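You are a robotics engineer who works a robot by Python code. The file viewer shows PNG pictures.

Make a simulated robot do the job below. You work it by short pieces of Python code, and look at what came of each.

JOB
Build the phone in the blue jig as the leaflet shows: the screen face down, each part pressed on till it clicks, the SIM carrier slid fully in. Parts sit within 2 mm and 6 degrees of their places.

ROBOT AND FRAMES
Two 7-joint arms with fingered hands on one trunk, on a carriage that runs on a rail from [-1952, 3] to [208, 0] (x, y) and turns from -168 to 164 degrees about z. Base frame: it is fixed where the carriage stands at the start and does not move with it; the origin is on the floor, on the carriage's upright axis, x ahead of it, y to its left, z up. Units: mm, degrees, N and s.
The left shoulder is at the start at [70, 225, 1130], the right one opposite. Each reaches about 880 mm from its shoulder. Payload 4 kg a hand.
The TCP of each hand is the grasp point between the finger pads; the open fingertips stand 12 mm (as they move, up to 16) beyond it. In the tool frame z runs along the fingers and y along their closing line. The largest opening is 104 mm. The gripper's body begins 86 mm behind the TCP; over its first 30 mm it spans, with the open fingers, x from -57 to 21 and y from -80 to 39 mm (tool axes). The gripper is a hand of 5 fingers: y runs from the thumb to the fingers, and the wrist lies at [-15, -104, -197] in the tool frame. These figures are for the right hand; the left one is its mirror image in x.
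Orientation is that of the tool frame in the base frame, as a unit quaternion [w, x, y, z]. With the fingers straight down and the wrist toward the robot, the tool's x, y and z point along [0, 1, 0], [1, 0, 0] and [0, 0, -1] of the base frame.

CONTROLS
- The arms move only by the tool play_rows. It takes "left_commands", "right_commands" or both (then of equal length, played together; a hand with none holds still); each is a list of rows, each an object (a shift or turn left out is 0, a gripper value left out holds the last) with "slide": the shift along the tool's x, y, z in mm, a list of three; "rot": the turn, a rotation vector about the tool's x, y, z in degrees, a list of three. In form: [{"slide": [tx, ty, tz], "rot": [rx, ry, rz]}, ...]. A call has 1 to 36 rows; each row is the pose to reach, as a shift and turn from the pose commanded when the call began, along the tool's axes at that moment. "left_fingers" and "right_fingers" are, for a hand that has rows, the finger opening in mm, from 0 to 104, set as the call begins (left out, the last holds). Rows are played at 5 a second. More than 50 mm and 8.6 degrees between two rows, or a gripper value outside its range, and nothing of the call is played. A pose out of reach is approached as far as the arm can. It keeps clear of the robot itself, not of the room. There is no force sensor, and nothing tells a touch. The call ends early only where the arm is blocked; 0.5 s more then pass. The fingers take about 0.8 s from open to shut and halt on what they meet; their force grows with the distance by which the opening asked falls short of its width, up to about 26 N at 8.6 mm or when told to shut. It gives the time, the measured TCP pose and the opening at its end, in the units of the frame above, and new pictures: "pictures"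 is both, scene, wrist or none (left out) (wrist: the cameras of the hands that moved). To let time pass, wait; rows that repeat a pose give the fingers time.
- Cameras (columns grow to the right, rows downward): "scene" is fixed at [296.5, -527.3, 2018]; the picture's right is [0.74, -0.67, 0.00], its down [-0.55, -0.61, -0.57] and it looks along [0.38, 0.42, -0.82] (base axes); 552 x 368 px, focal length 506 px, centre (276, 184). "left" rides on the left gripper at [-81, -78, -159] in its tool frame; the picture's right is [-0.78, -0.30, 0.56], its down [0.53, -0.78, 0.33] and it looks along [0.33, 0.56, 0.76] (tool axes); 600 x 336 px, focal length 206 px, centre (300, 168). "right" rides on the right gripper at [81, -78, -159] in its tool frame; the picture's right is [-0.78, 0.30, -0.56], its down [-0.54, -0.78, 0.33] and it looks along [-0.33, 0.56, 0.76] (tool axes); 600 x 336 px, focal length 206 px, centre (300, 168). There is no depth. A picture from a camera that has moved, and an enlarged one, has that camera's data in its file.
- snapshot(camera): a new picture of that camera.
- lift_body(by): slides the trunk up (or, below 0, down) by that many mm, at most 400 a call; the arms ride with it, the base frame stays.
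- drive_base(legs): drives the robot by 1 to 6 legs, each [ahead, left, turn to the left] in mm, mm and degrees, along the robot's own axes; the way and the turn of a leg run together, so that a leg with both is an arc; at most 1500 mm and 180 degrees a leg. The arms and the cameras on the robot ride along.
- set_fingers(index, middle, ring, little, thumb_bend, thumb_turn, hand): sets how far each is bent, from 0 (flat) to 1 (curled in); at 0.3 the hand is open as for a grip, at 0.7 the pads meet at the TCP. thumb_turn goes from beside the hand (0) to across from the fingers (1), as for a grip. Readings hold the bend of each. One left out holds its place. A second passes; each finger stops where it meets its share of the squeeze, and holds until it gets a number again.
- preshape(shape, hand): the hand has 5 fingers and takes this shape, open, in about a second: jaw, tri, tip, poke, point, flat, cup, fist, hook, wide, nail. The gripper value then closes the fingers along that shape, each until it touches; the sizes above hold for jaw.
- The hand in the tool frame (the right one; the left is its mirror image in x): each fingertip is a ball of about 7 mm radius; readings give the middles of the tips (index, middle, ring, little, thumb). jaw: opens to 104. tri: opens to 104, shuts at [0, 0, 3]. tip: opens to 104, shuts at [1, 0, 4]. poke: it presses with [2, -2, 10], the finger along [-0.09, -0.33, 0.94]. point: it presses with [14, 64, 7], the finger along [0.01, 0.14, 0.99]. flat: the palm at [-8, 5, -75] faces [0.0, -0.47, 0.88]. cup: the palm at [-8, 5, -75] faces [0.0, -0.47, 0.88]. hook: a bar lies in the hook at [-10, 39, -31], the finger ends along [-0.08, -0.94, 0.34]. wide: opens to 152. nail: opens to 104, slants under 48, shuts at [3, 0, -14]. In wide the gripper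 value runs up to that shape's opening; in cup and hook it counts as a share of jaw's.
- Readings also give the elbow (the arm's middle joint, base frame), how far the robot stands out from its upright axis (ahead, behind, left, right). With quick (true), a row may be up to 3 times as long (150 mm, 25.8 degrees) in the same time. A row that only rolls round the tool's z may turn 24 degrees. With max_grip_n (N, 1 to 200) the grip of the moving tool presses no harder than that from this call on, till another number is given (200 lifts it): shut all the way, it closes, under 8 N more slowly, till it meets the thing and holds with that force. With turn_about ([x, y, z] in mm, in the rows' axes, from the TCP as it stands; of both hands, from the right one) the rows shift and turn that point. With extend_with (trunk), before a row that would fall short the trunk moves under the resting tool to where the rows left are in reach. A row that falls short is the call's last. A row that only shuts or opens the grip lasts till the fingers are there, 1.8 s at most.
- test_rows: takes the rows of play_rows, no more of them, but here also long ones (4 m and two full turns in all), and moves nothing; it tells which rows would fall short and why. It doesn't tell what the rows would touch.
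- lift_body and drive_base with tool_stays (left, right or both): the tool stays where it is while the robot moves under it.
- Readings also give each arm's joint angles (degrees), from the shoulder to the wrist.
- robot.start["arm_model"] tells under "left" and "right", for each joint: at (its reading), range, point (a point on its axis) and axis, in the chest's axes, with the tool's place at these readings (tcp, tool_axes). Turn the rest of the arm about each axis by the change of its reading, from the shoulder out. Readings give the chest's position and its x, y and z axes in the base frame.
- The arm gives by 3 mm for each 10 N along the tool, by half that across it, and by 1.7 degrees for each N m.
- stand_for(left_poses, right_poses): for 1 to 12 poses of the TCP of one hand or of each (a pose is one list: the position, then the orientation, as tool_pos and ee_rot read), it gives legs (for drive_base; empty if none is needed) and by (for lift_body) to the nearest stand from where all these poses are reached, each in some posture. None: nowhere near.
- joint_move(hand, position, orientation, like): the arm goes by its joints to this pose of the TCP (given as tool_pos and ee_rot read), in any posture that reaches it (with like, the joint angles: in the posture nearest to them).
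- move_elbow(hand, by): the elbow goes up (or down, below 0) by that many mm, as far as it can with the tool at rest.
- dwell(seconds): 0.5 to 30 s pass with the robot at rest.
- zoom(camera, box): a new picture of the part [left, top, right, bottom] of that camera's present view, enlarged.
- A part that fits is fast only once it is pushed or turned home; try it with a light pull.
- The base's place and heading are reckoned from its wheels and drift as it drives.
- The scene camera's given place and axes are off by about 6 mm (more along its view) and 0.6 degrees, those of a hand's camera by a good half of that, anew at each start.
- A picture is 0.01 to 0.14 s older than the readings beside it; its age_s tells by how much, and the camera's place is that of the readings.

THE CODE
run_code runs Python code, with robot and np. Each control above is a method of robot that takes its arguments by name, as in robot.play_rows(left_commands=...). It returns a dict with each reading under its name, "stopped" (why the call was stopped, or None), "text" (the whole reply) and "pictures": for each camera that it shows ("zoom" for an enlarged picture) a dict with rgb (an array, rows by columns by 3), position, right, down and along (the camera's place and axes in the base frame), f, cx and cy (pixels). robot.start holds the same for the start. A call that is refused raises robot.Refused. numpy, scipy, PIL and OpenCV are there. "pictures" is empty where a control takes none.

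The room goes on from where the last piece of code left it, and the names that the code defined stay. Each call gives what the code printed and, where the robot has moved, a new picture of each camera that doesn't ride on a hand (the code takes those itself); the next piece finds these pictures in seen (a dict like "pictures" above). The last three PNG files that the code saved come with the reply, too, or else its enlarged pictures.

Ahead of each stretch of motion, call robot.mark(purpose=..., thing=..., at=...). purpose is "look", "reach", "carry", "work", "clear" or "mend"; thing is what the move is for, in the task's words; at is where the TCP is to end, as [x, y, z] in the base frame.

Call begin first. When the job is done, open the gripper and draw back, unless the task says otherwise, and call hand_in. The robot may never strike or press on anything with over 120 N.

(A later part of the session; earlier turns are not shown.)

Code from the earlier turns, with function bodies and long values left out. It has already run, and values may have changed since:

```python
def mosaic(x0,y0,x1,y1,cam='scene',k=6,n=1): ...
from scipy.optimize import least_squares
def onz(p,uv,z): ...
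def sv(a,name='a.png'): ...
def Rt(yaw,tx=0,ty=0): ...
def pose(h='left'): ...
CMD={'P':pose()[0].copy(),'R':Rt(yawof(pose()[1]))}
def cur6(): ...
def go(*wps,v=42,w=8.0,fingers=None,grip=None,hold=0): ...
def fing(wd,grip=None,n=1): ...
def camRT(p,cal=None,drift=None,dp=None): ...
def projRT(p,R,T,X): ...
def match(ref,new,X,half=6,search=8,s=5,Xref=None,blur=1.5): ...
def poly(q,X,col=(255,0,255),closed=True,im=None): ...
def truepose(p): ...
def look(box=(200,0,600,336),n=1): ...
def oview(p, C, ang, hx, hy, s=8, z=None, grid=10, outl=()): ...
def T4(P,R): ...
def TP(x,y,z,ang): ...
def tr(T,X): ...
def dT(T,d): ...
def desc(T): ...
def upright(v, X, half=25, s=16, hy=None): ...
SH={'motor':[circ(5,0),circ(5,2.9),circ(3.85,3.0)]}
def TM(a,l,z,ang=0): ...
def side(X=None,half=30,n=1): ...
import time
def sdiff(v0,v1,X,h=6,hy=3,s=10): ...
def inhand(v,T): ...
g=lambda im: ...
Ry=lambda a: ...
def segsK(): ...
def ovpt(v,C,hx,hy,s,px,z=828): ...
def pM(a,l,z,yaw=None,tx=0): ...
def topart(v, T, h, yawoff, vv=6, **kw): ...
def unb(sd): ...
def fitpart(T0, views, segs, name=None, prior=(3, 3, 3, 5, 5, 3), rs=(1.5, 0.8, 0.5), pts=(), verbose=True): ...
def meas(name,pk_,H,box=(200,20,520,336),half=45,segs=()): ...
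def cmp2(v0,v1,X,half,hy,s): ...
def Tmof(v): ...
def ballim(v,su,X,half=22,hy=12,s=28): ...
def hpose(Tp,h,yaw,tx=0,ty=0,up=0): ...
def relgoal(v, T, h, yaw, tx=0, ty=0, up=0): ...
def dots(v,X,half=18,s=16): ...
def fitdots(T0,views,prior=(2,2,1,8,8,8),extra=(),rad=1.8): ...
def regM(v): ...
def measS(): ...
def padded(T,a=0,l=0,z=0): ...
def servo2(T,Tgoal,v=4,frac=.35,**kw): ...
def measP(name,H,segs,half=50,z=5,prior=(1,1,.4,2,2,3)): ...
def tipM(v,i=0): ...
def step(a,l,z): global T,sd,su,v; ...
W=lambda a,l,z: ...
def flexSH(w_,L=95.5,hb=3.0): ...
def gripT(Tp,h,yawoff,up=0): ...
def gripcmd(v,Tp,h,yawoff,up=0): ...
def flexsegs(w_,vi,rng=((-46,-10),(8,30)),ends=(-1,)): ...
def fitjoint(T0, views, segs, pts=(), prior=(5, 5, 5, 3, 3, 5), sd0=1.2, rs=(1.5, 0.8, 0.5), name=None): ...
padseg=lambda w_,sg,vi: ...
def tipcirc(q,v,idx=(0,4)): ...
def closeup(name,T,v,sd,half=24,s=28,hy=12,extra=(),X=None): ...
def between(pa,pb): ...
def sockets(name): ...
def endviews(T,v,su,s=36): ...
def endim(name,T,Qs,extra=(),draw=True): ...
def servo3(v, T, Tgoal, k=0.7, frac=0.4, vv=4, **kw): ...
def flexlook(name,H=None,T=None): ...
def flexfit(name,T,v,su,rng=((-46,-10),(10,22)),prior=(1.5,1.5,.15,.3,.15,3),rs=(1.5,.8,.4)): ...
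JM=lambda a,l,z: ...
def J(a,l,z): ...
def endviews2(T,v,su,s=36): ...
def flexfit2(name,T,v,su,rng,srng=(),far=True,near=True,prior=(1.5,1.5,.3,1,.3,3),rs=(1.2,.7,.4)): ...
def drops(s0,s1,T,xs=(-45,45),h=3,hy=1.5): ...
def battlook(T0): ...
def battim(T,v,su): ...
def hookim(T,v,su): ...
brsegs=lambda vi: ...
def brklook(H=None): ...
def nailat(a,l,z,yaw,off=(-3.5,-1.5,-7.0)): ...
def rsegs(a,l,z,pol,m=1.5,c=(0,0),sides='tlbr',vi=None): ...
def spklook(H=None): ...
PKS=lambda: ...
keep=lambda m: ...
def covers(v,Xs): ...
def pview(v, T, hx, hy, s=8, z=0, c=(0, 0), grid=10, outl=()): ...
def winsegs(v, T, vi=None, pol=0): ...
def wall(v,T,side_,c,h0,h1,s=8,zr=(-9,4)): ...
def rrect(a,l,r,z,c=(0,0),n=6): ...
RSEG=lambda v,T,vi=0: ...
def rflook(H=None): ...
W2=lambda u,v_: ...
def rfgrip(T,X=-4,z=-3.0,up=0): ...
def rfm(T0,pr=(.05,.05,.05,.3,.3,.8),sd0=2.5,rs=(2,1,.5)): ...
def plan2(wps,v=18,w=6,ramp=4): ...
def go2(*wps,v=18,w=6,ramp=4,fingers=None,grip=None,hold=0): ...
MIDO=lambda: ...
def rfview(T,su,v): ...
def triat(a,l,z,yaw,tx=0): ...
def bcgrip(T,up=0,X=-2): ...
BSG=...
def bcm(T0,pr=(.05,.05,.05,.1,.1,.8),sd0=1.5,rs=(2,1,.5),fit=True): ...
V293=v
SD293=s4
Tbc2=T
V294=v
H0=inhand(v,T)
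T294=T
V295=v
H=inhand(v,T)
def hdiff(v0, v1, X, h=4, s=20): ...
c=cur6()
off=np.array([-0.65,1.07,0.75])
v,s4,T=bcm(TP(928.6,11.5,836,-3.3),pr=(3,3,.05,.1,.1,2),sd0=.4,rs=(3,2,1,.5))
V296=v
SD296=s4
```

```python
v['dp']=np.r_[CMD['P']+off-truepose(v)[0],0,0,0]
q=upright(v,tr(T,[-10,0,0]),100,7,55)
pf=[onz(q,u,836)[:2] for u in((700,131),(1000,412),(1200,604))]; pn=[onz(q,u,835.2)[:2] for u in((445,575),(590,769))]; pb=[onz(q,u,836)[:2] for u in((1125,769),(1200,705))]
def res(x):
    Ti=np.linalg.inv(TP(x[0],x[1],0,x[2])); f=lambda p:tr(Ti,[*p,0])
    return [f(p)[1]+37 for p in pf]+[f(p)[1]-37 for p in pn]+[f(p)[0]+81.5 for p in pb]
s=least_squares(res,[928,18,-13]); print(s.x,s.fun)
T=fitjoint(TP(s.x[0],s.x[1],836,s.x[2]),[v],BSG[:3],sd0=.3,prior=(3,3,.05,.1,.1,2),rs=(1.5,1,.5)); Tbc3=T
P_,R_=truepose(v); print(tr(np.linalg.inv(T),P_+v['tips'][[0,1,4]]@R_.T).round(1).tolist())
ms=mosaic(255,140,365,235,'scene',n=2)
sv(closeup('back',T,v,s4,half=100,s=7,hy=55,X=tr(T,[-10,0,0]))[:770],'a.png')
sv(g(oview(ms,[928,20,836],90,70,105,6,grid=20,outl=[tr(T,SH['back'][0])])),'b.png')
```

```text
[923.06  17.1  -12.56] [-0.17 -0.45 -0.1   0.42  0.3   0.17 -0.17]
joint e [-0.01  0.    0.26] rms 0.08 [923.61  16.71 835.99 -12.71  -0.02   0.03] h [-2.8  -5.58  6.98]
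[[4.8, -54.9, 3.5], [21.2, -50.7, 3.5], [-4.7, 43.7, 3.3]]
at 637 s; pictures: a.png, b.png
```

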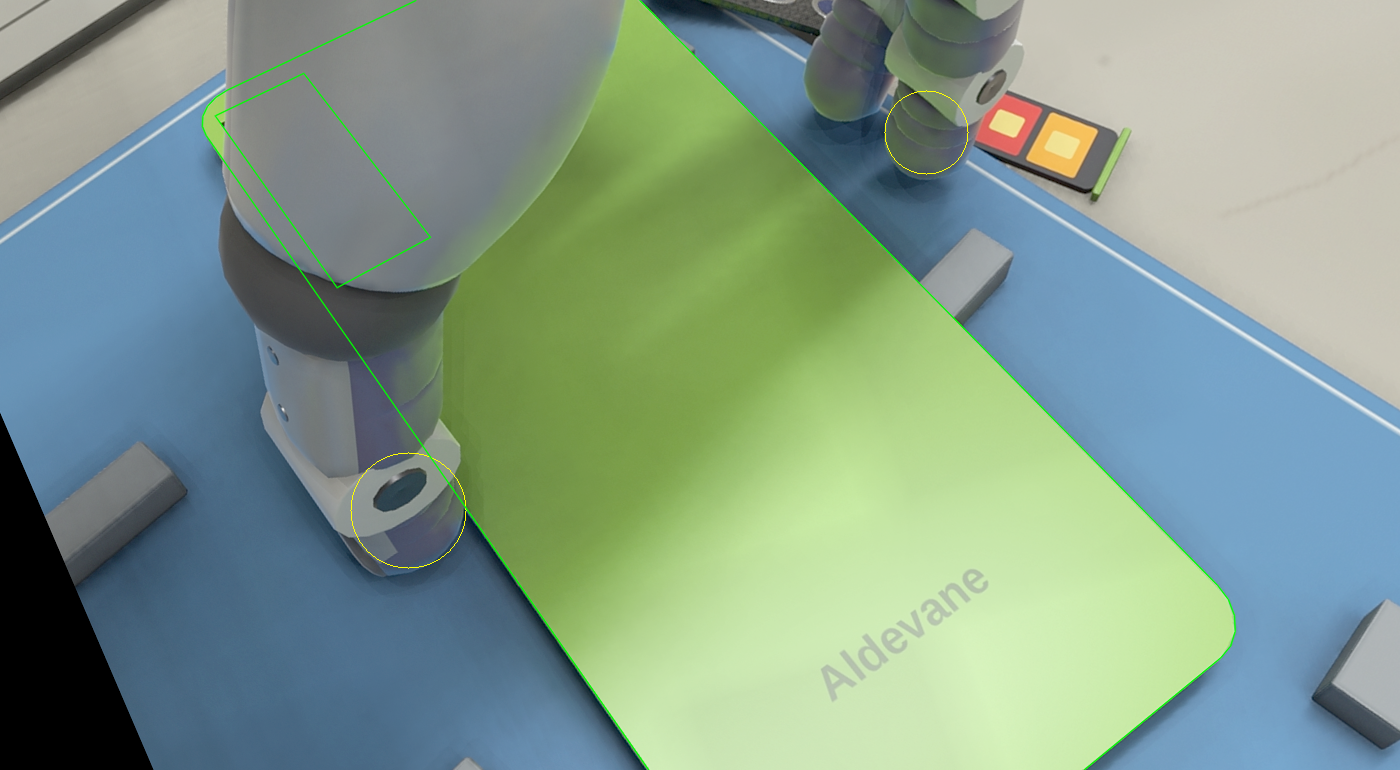

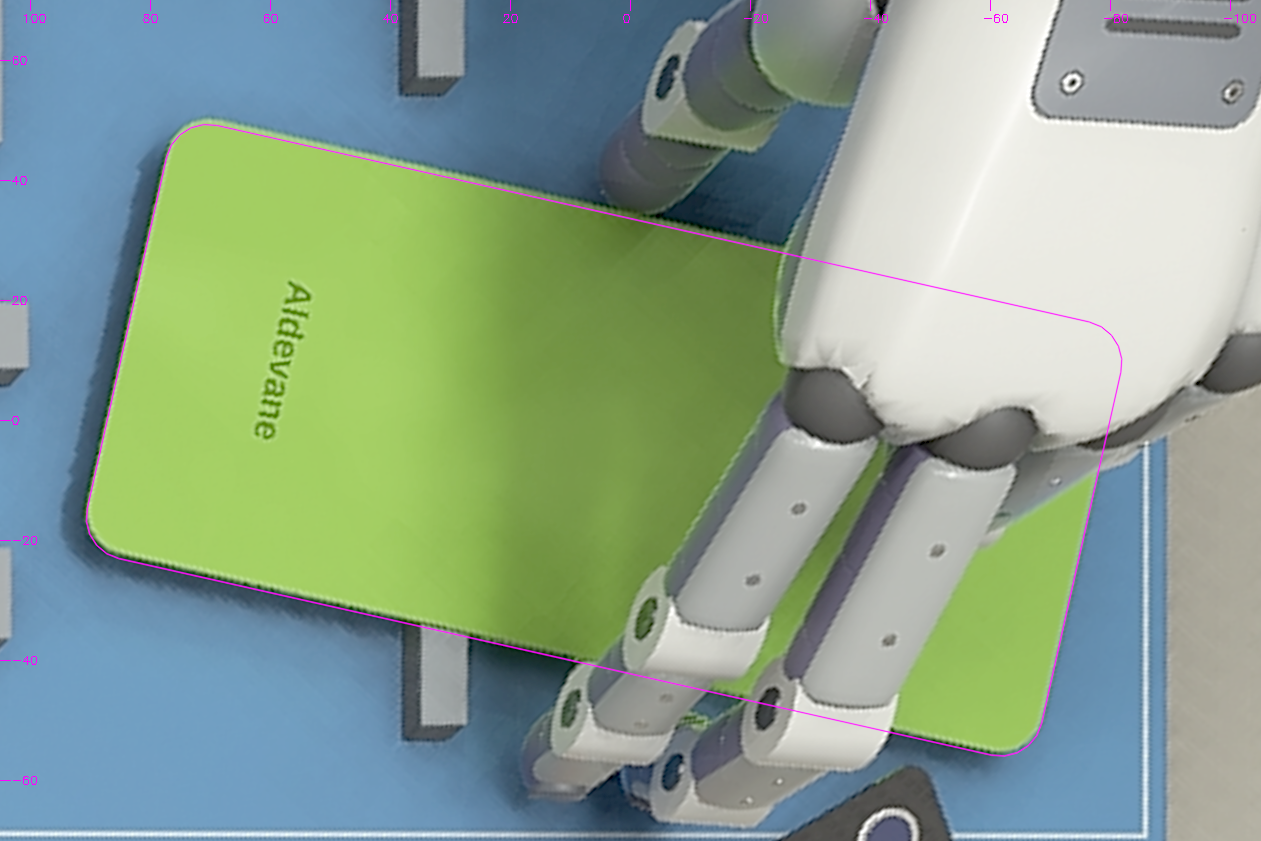

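```python
off=truepose(v)[0]-CMD['P']
R_=Rt(-100.5,-1.6,2.5); X_=tr(Tbc3,[3.2,0.2,-0.4])
p=np.r_[X_-R_@np.array([0,-0.3,3.6])-[-0.6,1.07,0.8],-100.5,-1.6,2.5]; c=cur6(); print(c,p)
w1=p.copy(); w1[2]=c[2]-0.8; w2=p+[0,0,-0.9,0,0,0]
go(list(w1),list(w2),v=2,w=2.2,fingers=81,grip=4.5,hold=1)
v,s4,T=bcm(Tbc3,pr=(1,1,.05,.1,.1,2),sd0=1); V297=v; SD297=s4
```

```text
[926.69  10.28 842.5  -93.2   -1.1   -0.  ] [ 927.18   14.96  838.4  -100.5    -1.6     2.5 ]
t 638.4 at [926.6  15.9 839.5] err [-0.58  0.94  2.  ] rot err [-0.03 -0.18 -0.03] w 79.1
79.1 [[-8.4, 48.4, 4.3], [9.1, 47.7, 4.5], [0.8, -48.0, 2.9]]
joint e [-0.02  0.39 -1.38] rms 0.39 [923.63  16.32 836.   -12.68  -0.01   0.02] h [-2.98  0.38  0.54]
off [-0.57  1.2  -0.83] [-0.58  0.94  2.  ]
[[-3.5, -48.3, -2.7], [14.0, -46.9, -2.1], [2.1, 48.4, -3.5]]
side reg 7 [-1.35 -0.37 -0.05 -0.05  0.07 -0.13]
at 638 s; pictures: scene, a.png
```

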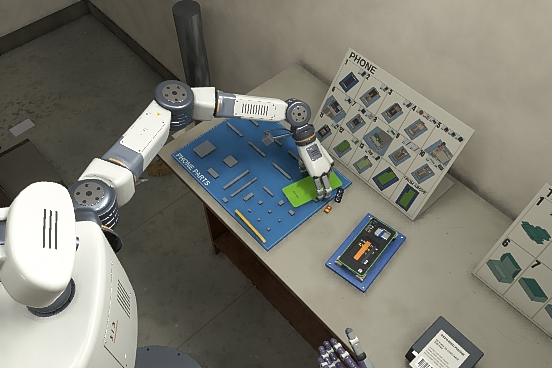

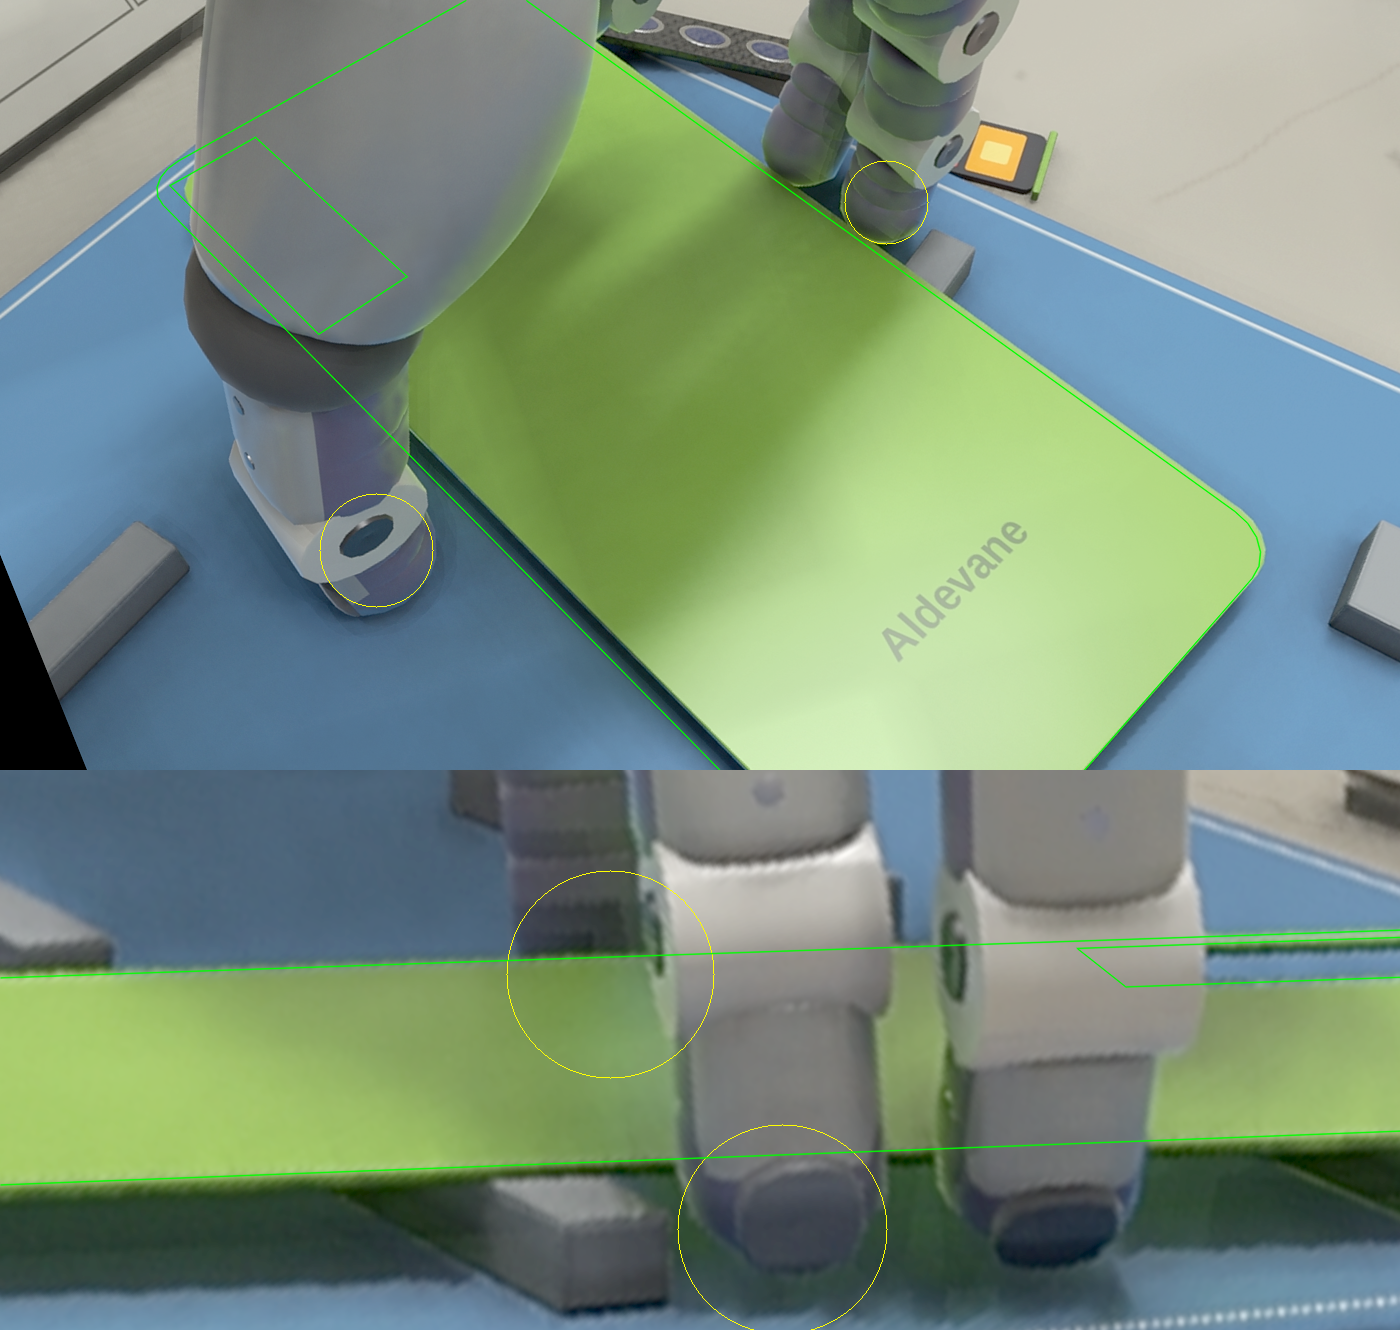

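```python
BSG=[((25,-37,0),(-72,-37,0),-1,0),((-72,37,-.2),(-15,37,-.2),-1,0),((-81.5,-28,0),(-81.5,28,0),-1,0)]
v['dp']=np.r_[CMD['P']+[-0.6,1.0,2.0]-truepose(v)[0],0,0,0]
T=fitjoint(Tbc3,[v],BSG,sd0=1.5,prior=(.3,.3,.05,.1,.1,2),rs=(2,1,.5)); print(truepose(v)[0]-CMD['P'])
P_,R_=truepose(v); print(tr(np.linalg.inv(T),P_+v['tips'][[0,1,4]]@R_.T).round(1).tolist())
out=[]
for w_ in(SD293,SD296,s4):
    q=upright(w_,[918,-28,833],30,24,10); q['rgb']=g(q['rgb']); poly(q,np.array([[880,-31,828.6],[960,-31,828.6]]),closed=False); poly(q,np.array([[880,-41,828.6],[960,-41,828.6]]),(255,255,0),closed=False); out.append(q['rgb'])
sv(np.vstack(out),'b.png')
q=upright(v,tr(T,[2,48,-4]),22,22,16); q['rgb']=g(q['rgb']); tipcirc(q,v); poly(q,tr(T,SH['back'][0]),(0,255,0))
q2=upright(v,tr(T,[2,-46,-4]),16,22,16); q2['rgb']=g(q2['rgb']); tipcirc(q2,v); poly(q2,tr(T,SH['back'][0]),(0,255,0))
sv(np.hstack([q['rgb'],q2['rgb']]),'a.png')
```

```text
joint e [-0.27  0.51 -0.33] rms 0.29 [923.62  16.69 835.99 -13.    -0.01   0.03] h [-3.01 -0.15  5.87]
[-0.87  1.24  4.51]
[[-3.4, -48.7, 2.7], [14.0, -47.2, 3.3], [1.7, 48.0, 1.8]]
at 638 s; pictures: b.png, a.png
```

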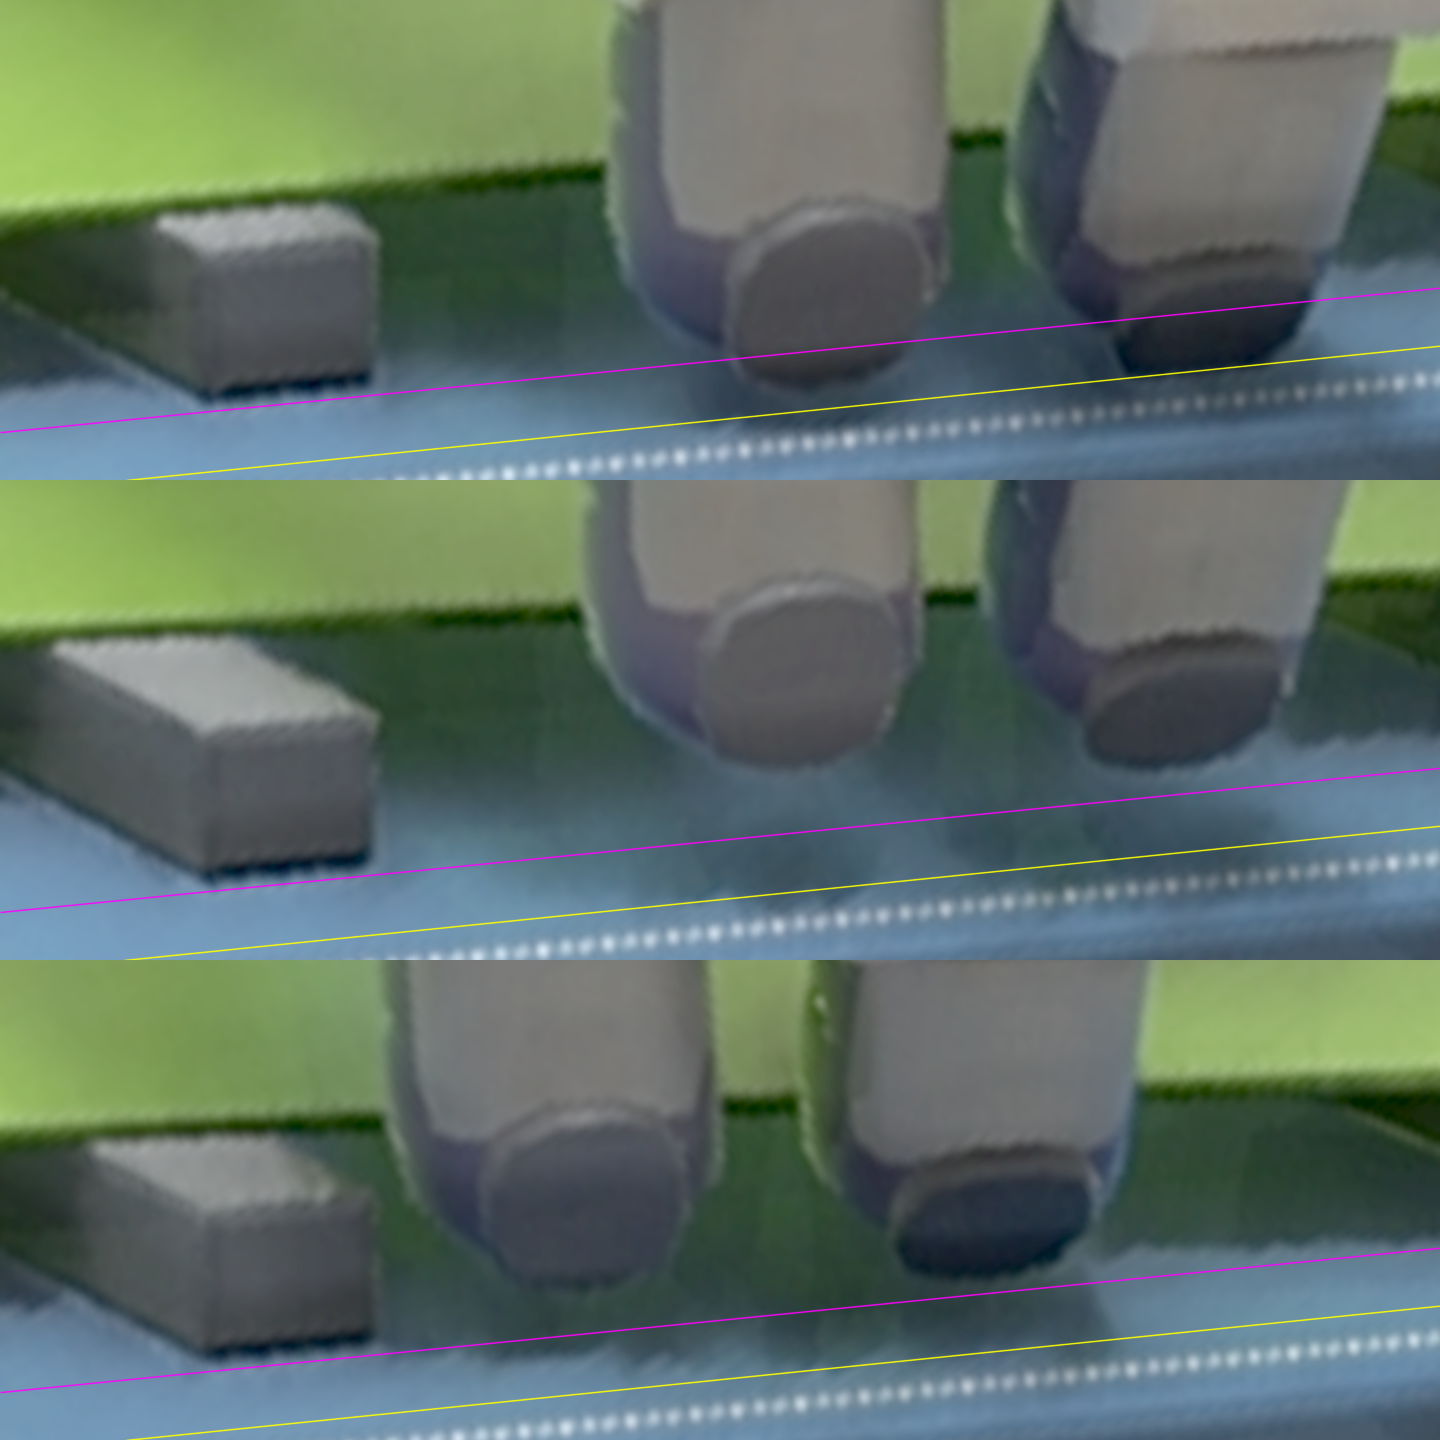

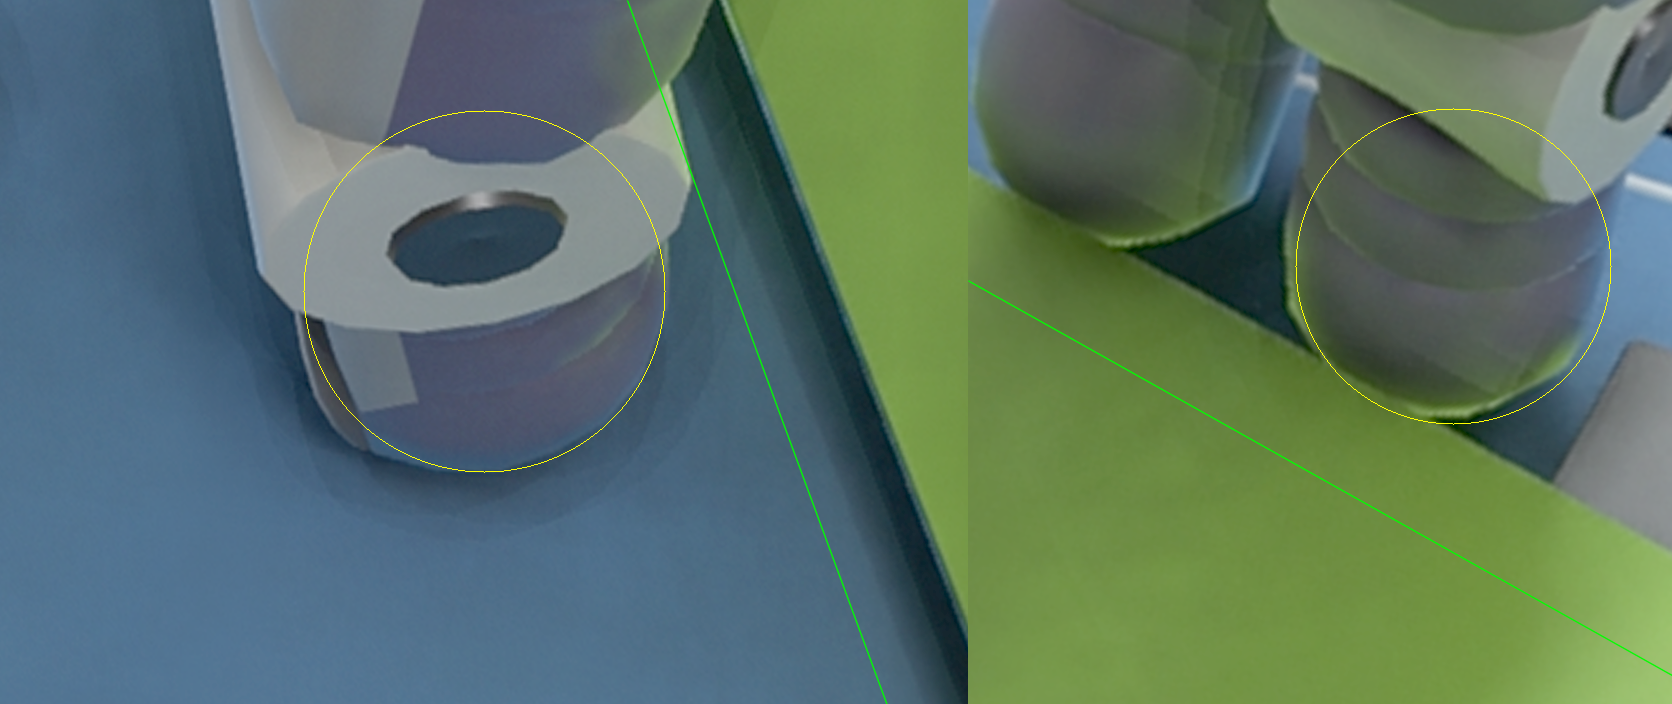

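```python
def setoff(v,P): v['dp']=np.zeros(6); v['dp']=np.r_[P-truepose(v)[0],0,0,0]
BSG=[((-72,-37,0),(25,-37,0),1,0),((-15,37,-.1),(-72,37,-.1),1,0),((-81.5,28,0),(-81.5,-28,0),1,0)]
for nm,w_,T0,P0 in(('293',V293,Tbc2,[925.6,9.7,839.9]),('294',V294,T294,[926.05,9.15,840.0]),('296',V296,Tbc3,[926.1,11.4,843.2]),('297',V297,Tbc3,[926.4,15.0,840.0])):
    setoff(w_,np.array(P0,float)); T=fitjoint(T0,[w_],BSG,sd0=2,prior=(.05,.05,.05,.05,.05,2),rs=(2,1,.5,.3))
    P_,R_=truepose(w_); print(nm,P_,tr(np.linalg.inv(T),P_+w_['tips'][[0,1,4]]@R_.T).round(1).tolist())
Tbc4=T
out=[]
for w_,T_ in((V293,Tbc2),(V294,T294),(V297,T)):
    P_,R_=truepose(w_); q=upright(w_,P_+R_@(w_['tips'][4]+[0,0,3]),14,17,14); q['rgb']=g(q['rgb']); tipcirc(q,w_); poly(q,tr(T_,SH['back'][0]),(255,0,255)); out.append(q['rgb'])
sv(np.vstack([np.hstack(out),closeup('back',T,v,s4,half=102,s=7,hy=55,X=tr(T,[-10,0,0]))[:770]]),'a.png')
```

```text
joint e [-0.05 -0.18 -0.61] rms 0.14 [927.9   10.   836.    -2.31   0.    -0.01] h [ 2.32 -0.61  3.29]
293 [925.55   9.52 839.29] [[-10.8, -47.5, -0.2], [7.4, -48.8, 0.2], [-2.7, 47.8, -0.3]]
joint e [-0.03 -0.19 -0.08] rms 0.17 [928.52   7.87 835.99  -3.26  -0.01   0.02] h [2.53 0.95 3.94]
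294 [926.02   8.96 839.92] [[-10.9, -42.8, 0.7], [6.4, -42.6, 0.8], [-3.7, 42.9, 0.9]]
joint e [ 0.02 -0.36 -0.22] rms 0.10 [923.61  16.71 835.99 -12.74  -0.03   0.03] h [-2.79 -5.64  6.91]
296 [926.12  11.04 842.98] [[4.8, -55.0, 3.4], [21.2, -50.7, 3.4], [-4.8, 43.6, 3.3]]
joint e [ 0.12  1.62 -1.19] rms 0.29 [923.61  16.71 835.99 -13.03  -0.02   0.03] h [-3.01  0.38  2.69]
297 [926.52  16.62 838.81] [[-3.3, -48.2, -0.5], [14.2, -46.8, 0.1], [1.8, 48.5, -1.4]]
at 638 s; pictures: a.png
```

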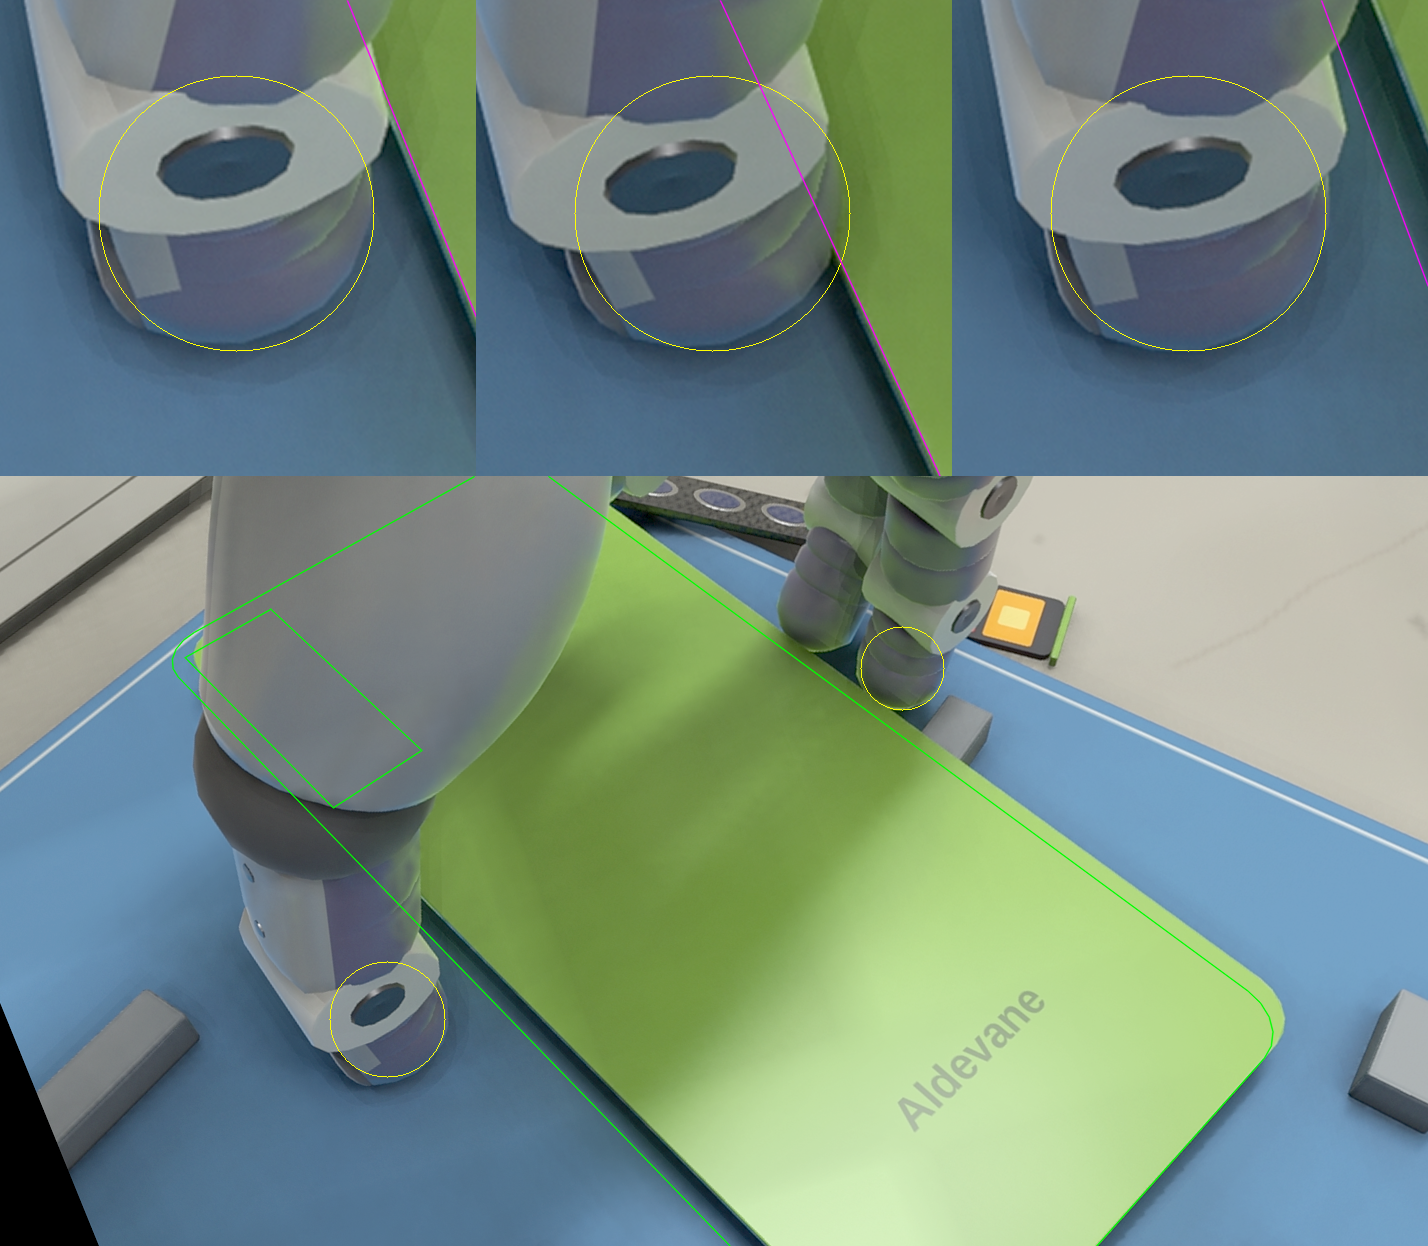

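```python
q6=upright(V296,tr(Tbc3,[-10,0,0]),100,7,55); sv(g(q6['rgb']),'b.png')
setoff(V297,np.array([926.4,16.0,839.6]))
pts_=[onz(q6,u,835) for u in((975,230),(1012,255),(140,445),(186,490),(1385,603))]+[onz(q6,(1085,130),821.5),onz(q6,(1110,165),821.5)]
ob=[]
for X in pts_:
    uv,sc,d=match(V296,V297,X,half=3.5,search=4); print(X.round(1),round(sc,2),np.round(d,2))
    if sc>.85: ob.append((X,uv))
R_,Tc_=camRT(V297); s=least_squares(lambda e:np.concatenate([projRT(V297,R_,Tc_+e,X)-uv for X,uv in ob]),np.zeros(3),loss='soft_l1'); print(s.x,abs(s.fun).max())
setoff(V297,truepose(V297)[0]+s.x); print(truepose(V297)[0],CMD['P'])
T=fitjoint(dT(Tbc3,np.array([-.5,-2,0,0,0,0.])),[V297],BSG,sd0=.5,prior=(3,3,.05,.05,.05,2),rs=(3,2,1,.5,.3)); Tbc4=T
P_,R_=truepose(V297); print(P_,tr(np.linalg.inv(T),P_+V297['tips'][[0,1,4]]@R_.T).round(1).tolist())
sv(closeup('back',T,v,s4,half=102,s=7,hy=55,X=tr(T,[-10,0,0]))[:770],'a.png')
```

```text
[900.7 -30.5 835. ] 0.78 [-2.29  0.6   0.  ]
[893.7 -30.4 835. ] 0.91 [-0.06  0.51  0.  ]
[966.4  77.6 835. ] 0.98 [-0.21  0.04  0.  ]
[955.9  77.7 835. ] 0.96 [-0.21  0.6   0.  ]
[825.  -15.9 835. ] 1.0 [-0.03  0.36  0.  ]
[903.1 -71.6 821.5] 1.0 [-0.21  0.33  0.  ]
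[895.5 -67.7 821.5] 1.0 [-0.2   0.04  0.  ]
[ 0.1  -0.25  0.12] 2.6117974391054304
[926.5   15.75 839.72] [927.18  14.96 837.5 ]
joint e [0.01 0.06 0.14] rms 0.14 [922.83  12.39 835.99 -12.92  -0.03   0.03] h [-3.17  3.94  3.84]
[926.51  15.82 839.87] [[-3.4, -44.6, 0.6], [14.0, -43.2, 1.2], [1.8, 52.1, -0.3]]
at 638 s; pictures: b.png, a.png
```

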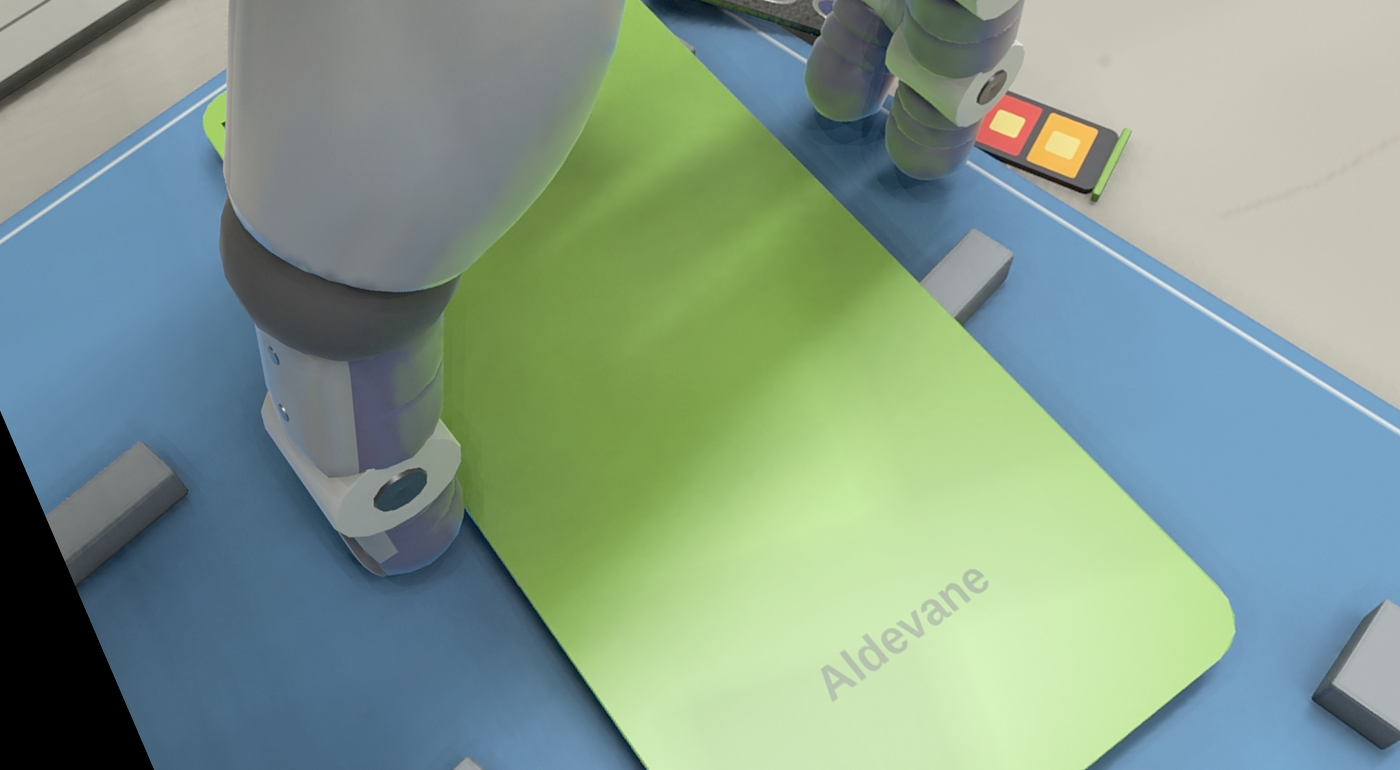

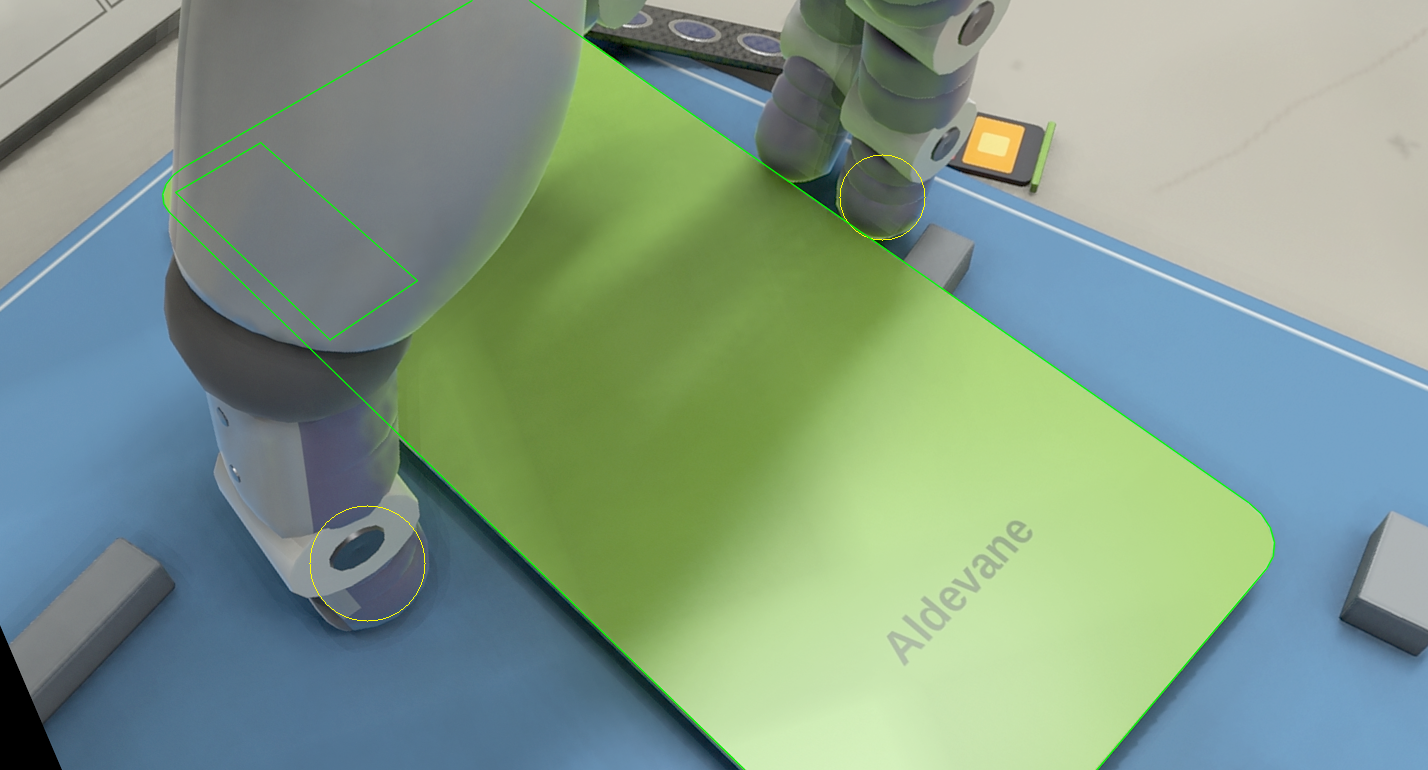

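```python
c=cur6(); d=Tbc4[:3,:3]@np.array([0,-3.0,0]); w1=c+np.r_[d[0],d[1],0.5,-0.4,0.5,-0.5]; w2=c+np.r_[d[0],d[1],-0.45,-0.6,0.95,-0.9]
go(list(w1),list(w2),v=1.5,w=1)
fing(0,4,n=5)
def bcm(T0,P0,pr=(3,3,.05,.05,.05,2),rs=(3,2,1,.5,.3),ref=V296):
    time.sleep(1); v=look((120,0,600,336)); print(v['w'],v['tips'][[0,1,4]].tolist()); setoff(v,np.array(P0,float)); ob=[]
    for X in pts_:
        try:
            uv,sc,d=match(ref,v,X,half=3.5,search=4)
            if sc>.9: ob.append((X,uv))
        except Exception as e: pass
    if len(ob)>=3:
        R_,Tc_=camRT(v); s=least_squares(lambda e:np.r_[np.concatenate([projRT(v,R_,Tc_+e,X)-uv for X,uv in ob]),e/2],np.zeros(3),loss='soft_l1'); setoff(v,truepose(v)[0]+s.x)
    T=fitjoint(T0,[v],BSG,sd0=.3,prior=pr,rs=rs); P_,R_=truepose(v); print(len(ob),'true',P_,'off',P_-CMD['P'],pose()[0]-CMD['P'])
    print(tr(np.linalg.inv(T),P_+v['tips'][[0,1,4]]@R_.T).round(1).tolist())
    s4=side(T[:3,3],120)
    sv(np.vstack([closeup('back',T,v,s4,half=100,s=7,hy=55,X=tr(T,[-10,0,0]))[:770],closeup('back',T,v,s4,half=50,s=14,hy=20,X=tr(T,[0,0,0]))[560:]]),'a.png')
    return v,s4,T
v,s4,T=bcm(Tbc4,CMD['P']+[-0.6,1,1.8]); V298=v; SD298=s4
```

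```text
t 639.7 at [925.5  12.1 840.1] err [-1.01  0.06  3.05] rot err [ 0.1  -0.2  -0.02] w 81.9
w 73.4 [[-7.7, 40.8, 4.4], [9.0, 41.0, 4.5], [24.3, -6.4, -62.0], [35.6, -5.9, -68.3], [0.1, -46.1, 3.1]] [-1.21  0.56  3.55]
73.4 [[-7.7, 40.8, 4.4], [9.0, 41.0, 4.5], [0.1, -46.1, 3.1]]
joint e [-0.01 -0.03 -0.13] rms 0.16 [923.41  15.28 835.99 -12.83  -0.02   0.03] h [-2.6  -2.19  3.01]
6 true [925.46  12.67 839.09] off [-1.05  0.64  2.05] [-1.21  0.56  3.55]
[[-3.8, -43.1, -1.1], [12.9, -42.8, -0.7], [1.4, 44.0, -0.4]]
side reg 7 [-1.32 -0.07  0.18 -0.07  0.07 -0.11]
at 641 s; pictures: scene, a.png
```

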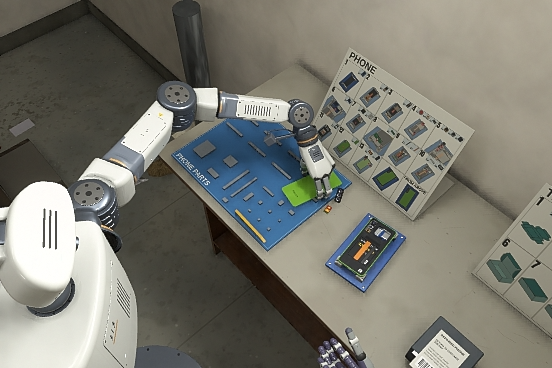

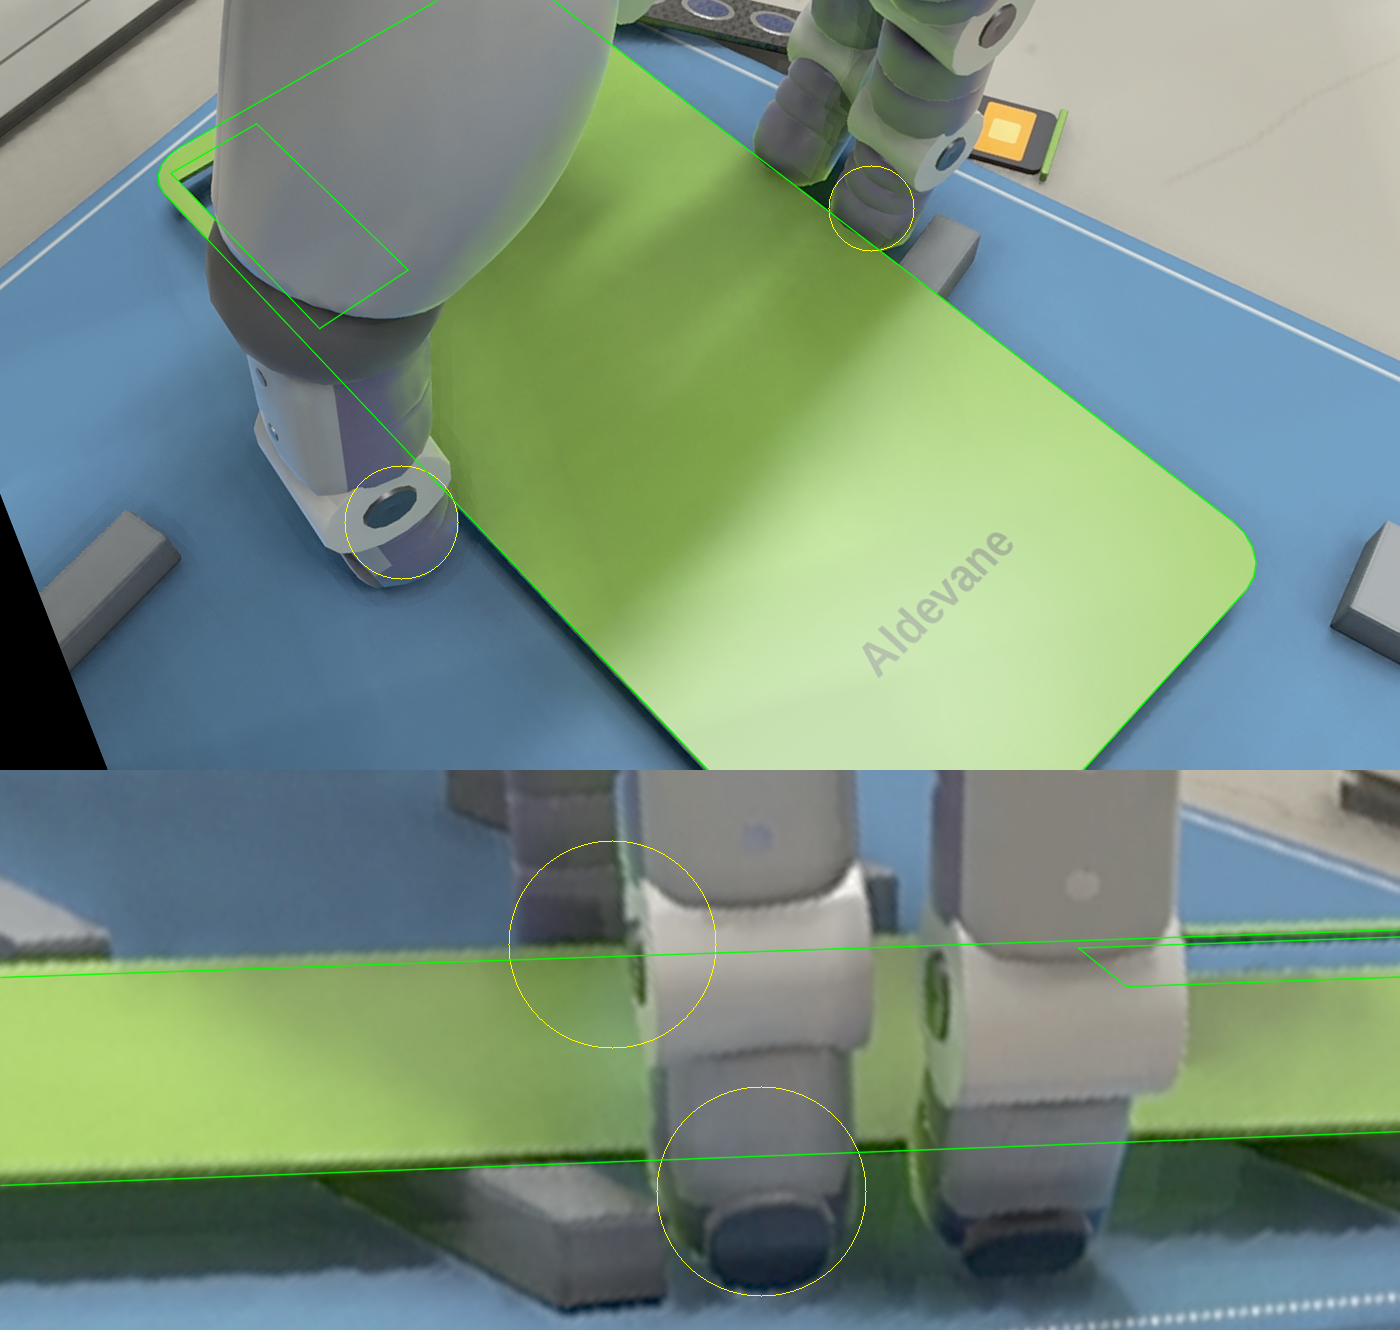

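```python
H0=inhand(v,T); T298=T
robot.mark(purpose='carry',thing='back cover',at=[float(x) for x in TM(2,0,17)[:3,3]])
c=cur6(); go2(list(c+[0,0,7.5,0,0,0]),v=2,ramp=2)
v,s4,T=bcm(T4(CMD['P']+[-0.6,1,0.4],CMD['R'])@H0,CMD['P']+[-0.6,1,0.4],pr=(3,3,3,2,2,2)); V299=v; SD299=s4; H=inhand(v,T); print(desc(H0),desc(H))
```

```text
rows 6 t 642.5 at [926.1  12.7 845.4] err [-0.41  0.66  0.85] w 72.0
72.0 [[-9.1, 39.9, 3.3], [9.0, 41.0, 4.5], [1.2, -45.0, 3.6]]
joint e [-0.01  0.   -0.01] rms 0.17 [924.39  15.41 842.5  -12.7    0.06  -0.04] h [-2.64 -2.14  2.54]
6 true [926.51  12.85 845.14] off [-0.    0.81  0.59] [-0.41  0.66  0.85]
[[-5.2, -42.2, -0.5], [12.9, -42.8, -1.1], [2.6, 42.9, -1.4]]
side reg 7 [-0.78 -0.17 -0.06 -0.07  0.1  -0.12]
[  -2.6    -2.19    3.01    1.69   -1.65 -179.49] [  -2.64   -2.14    2.54    1.66   -1.75 -179.44]
at 642 s; pictures: scene, a.png
```

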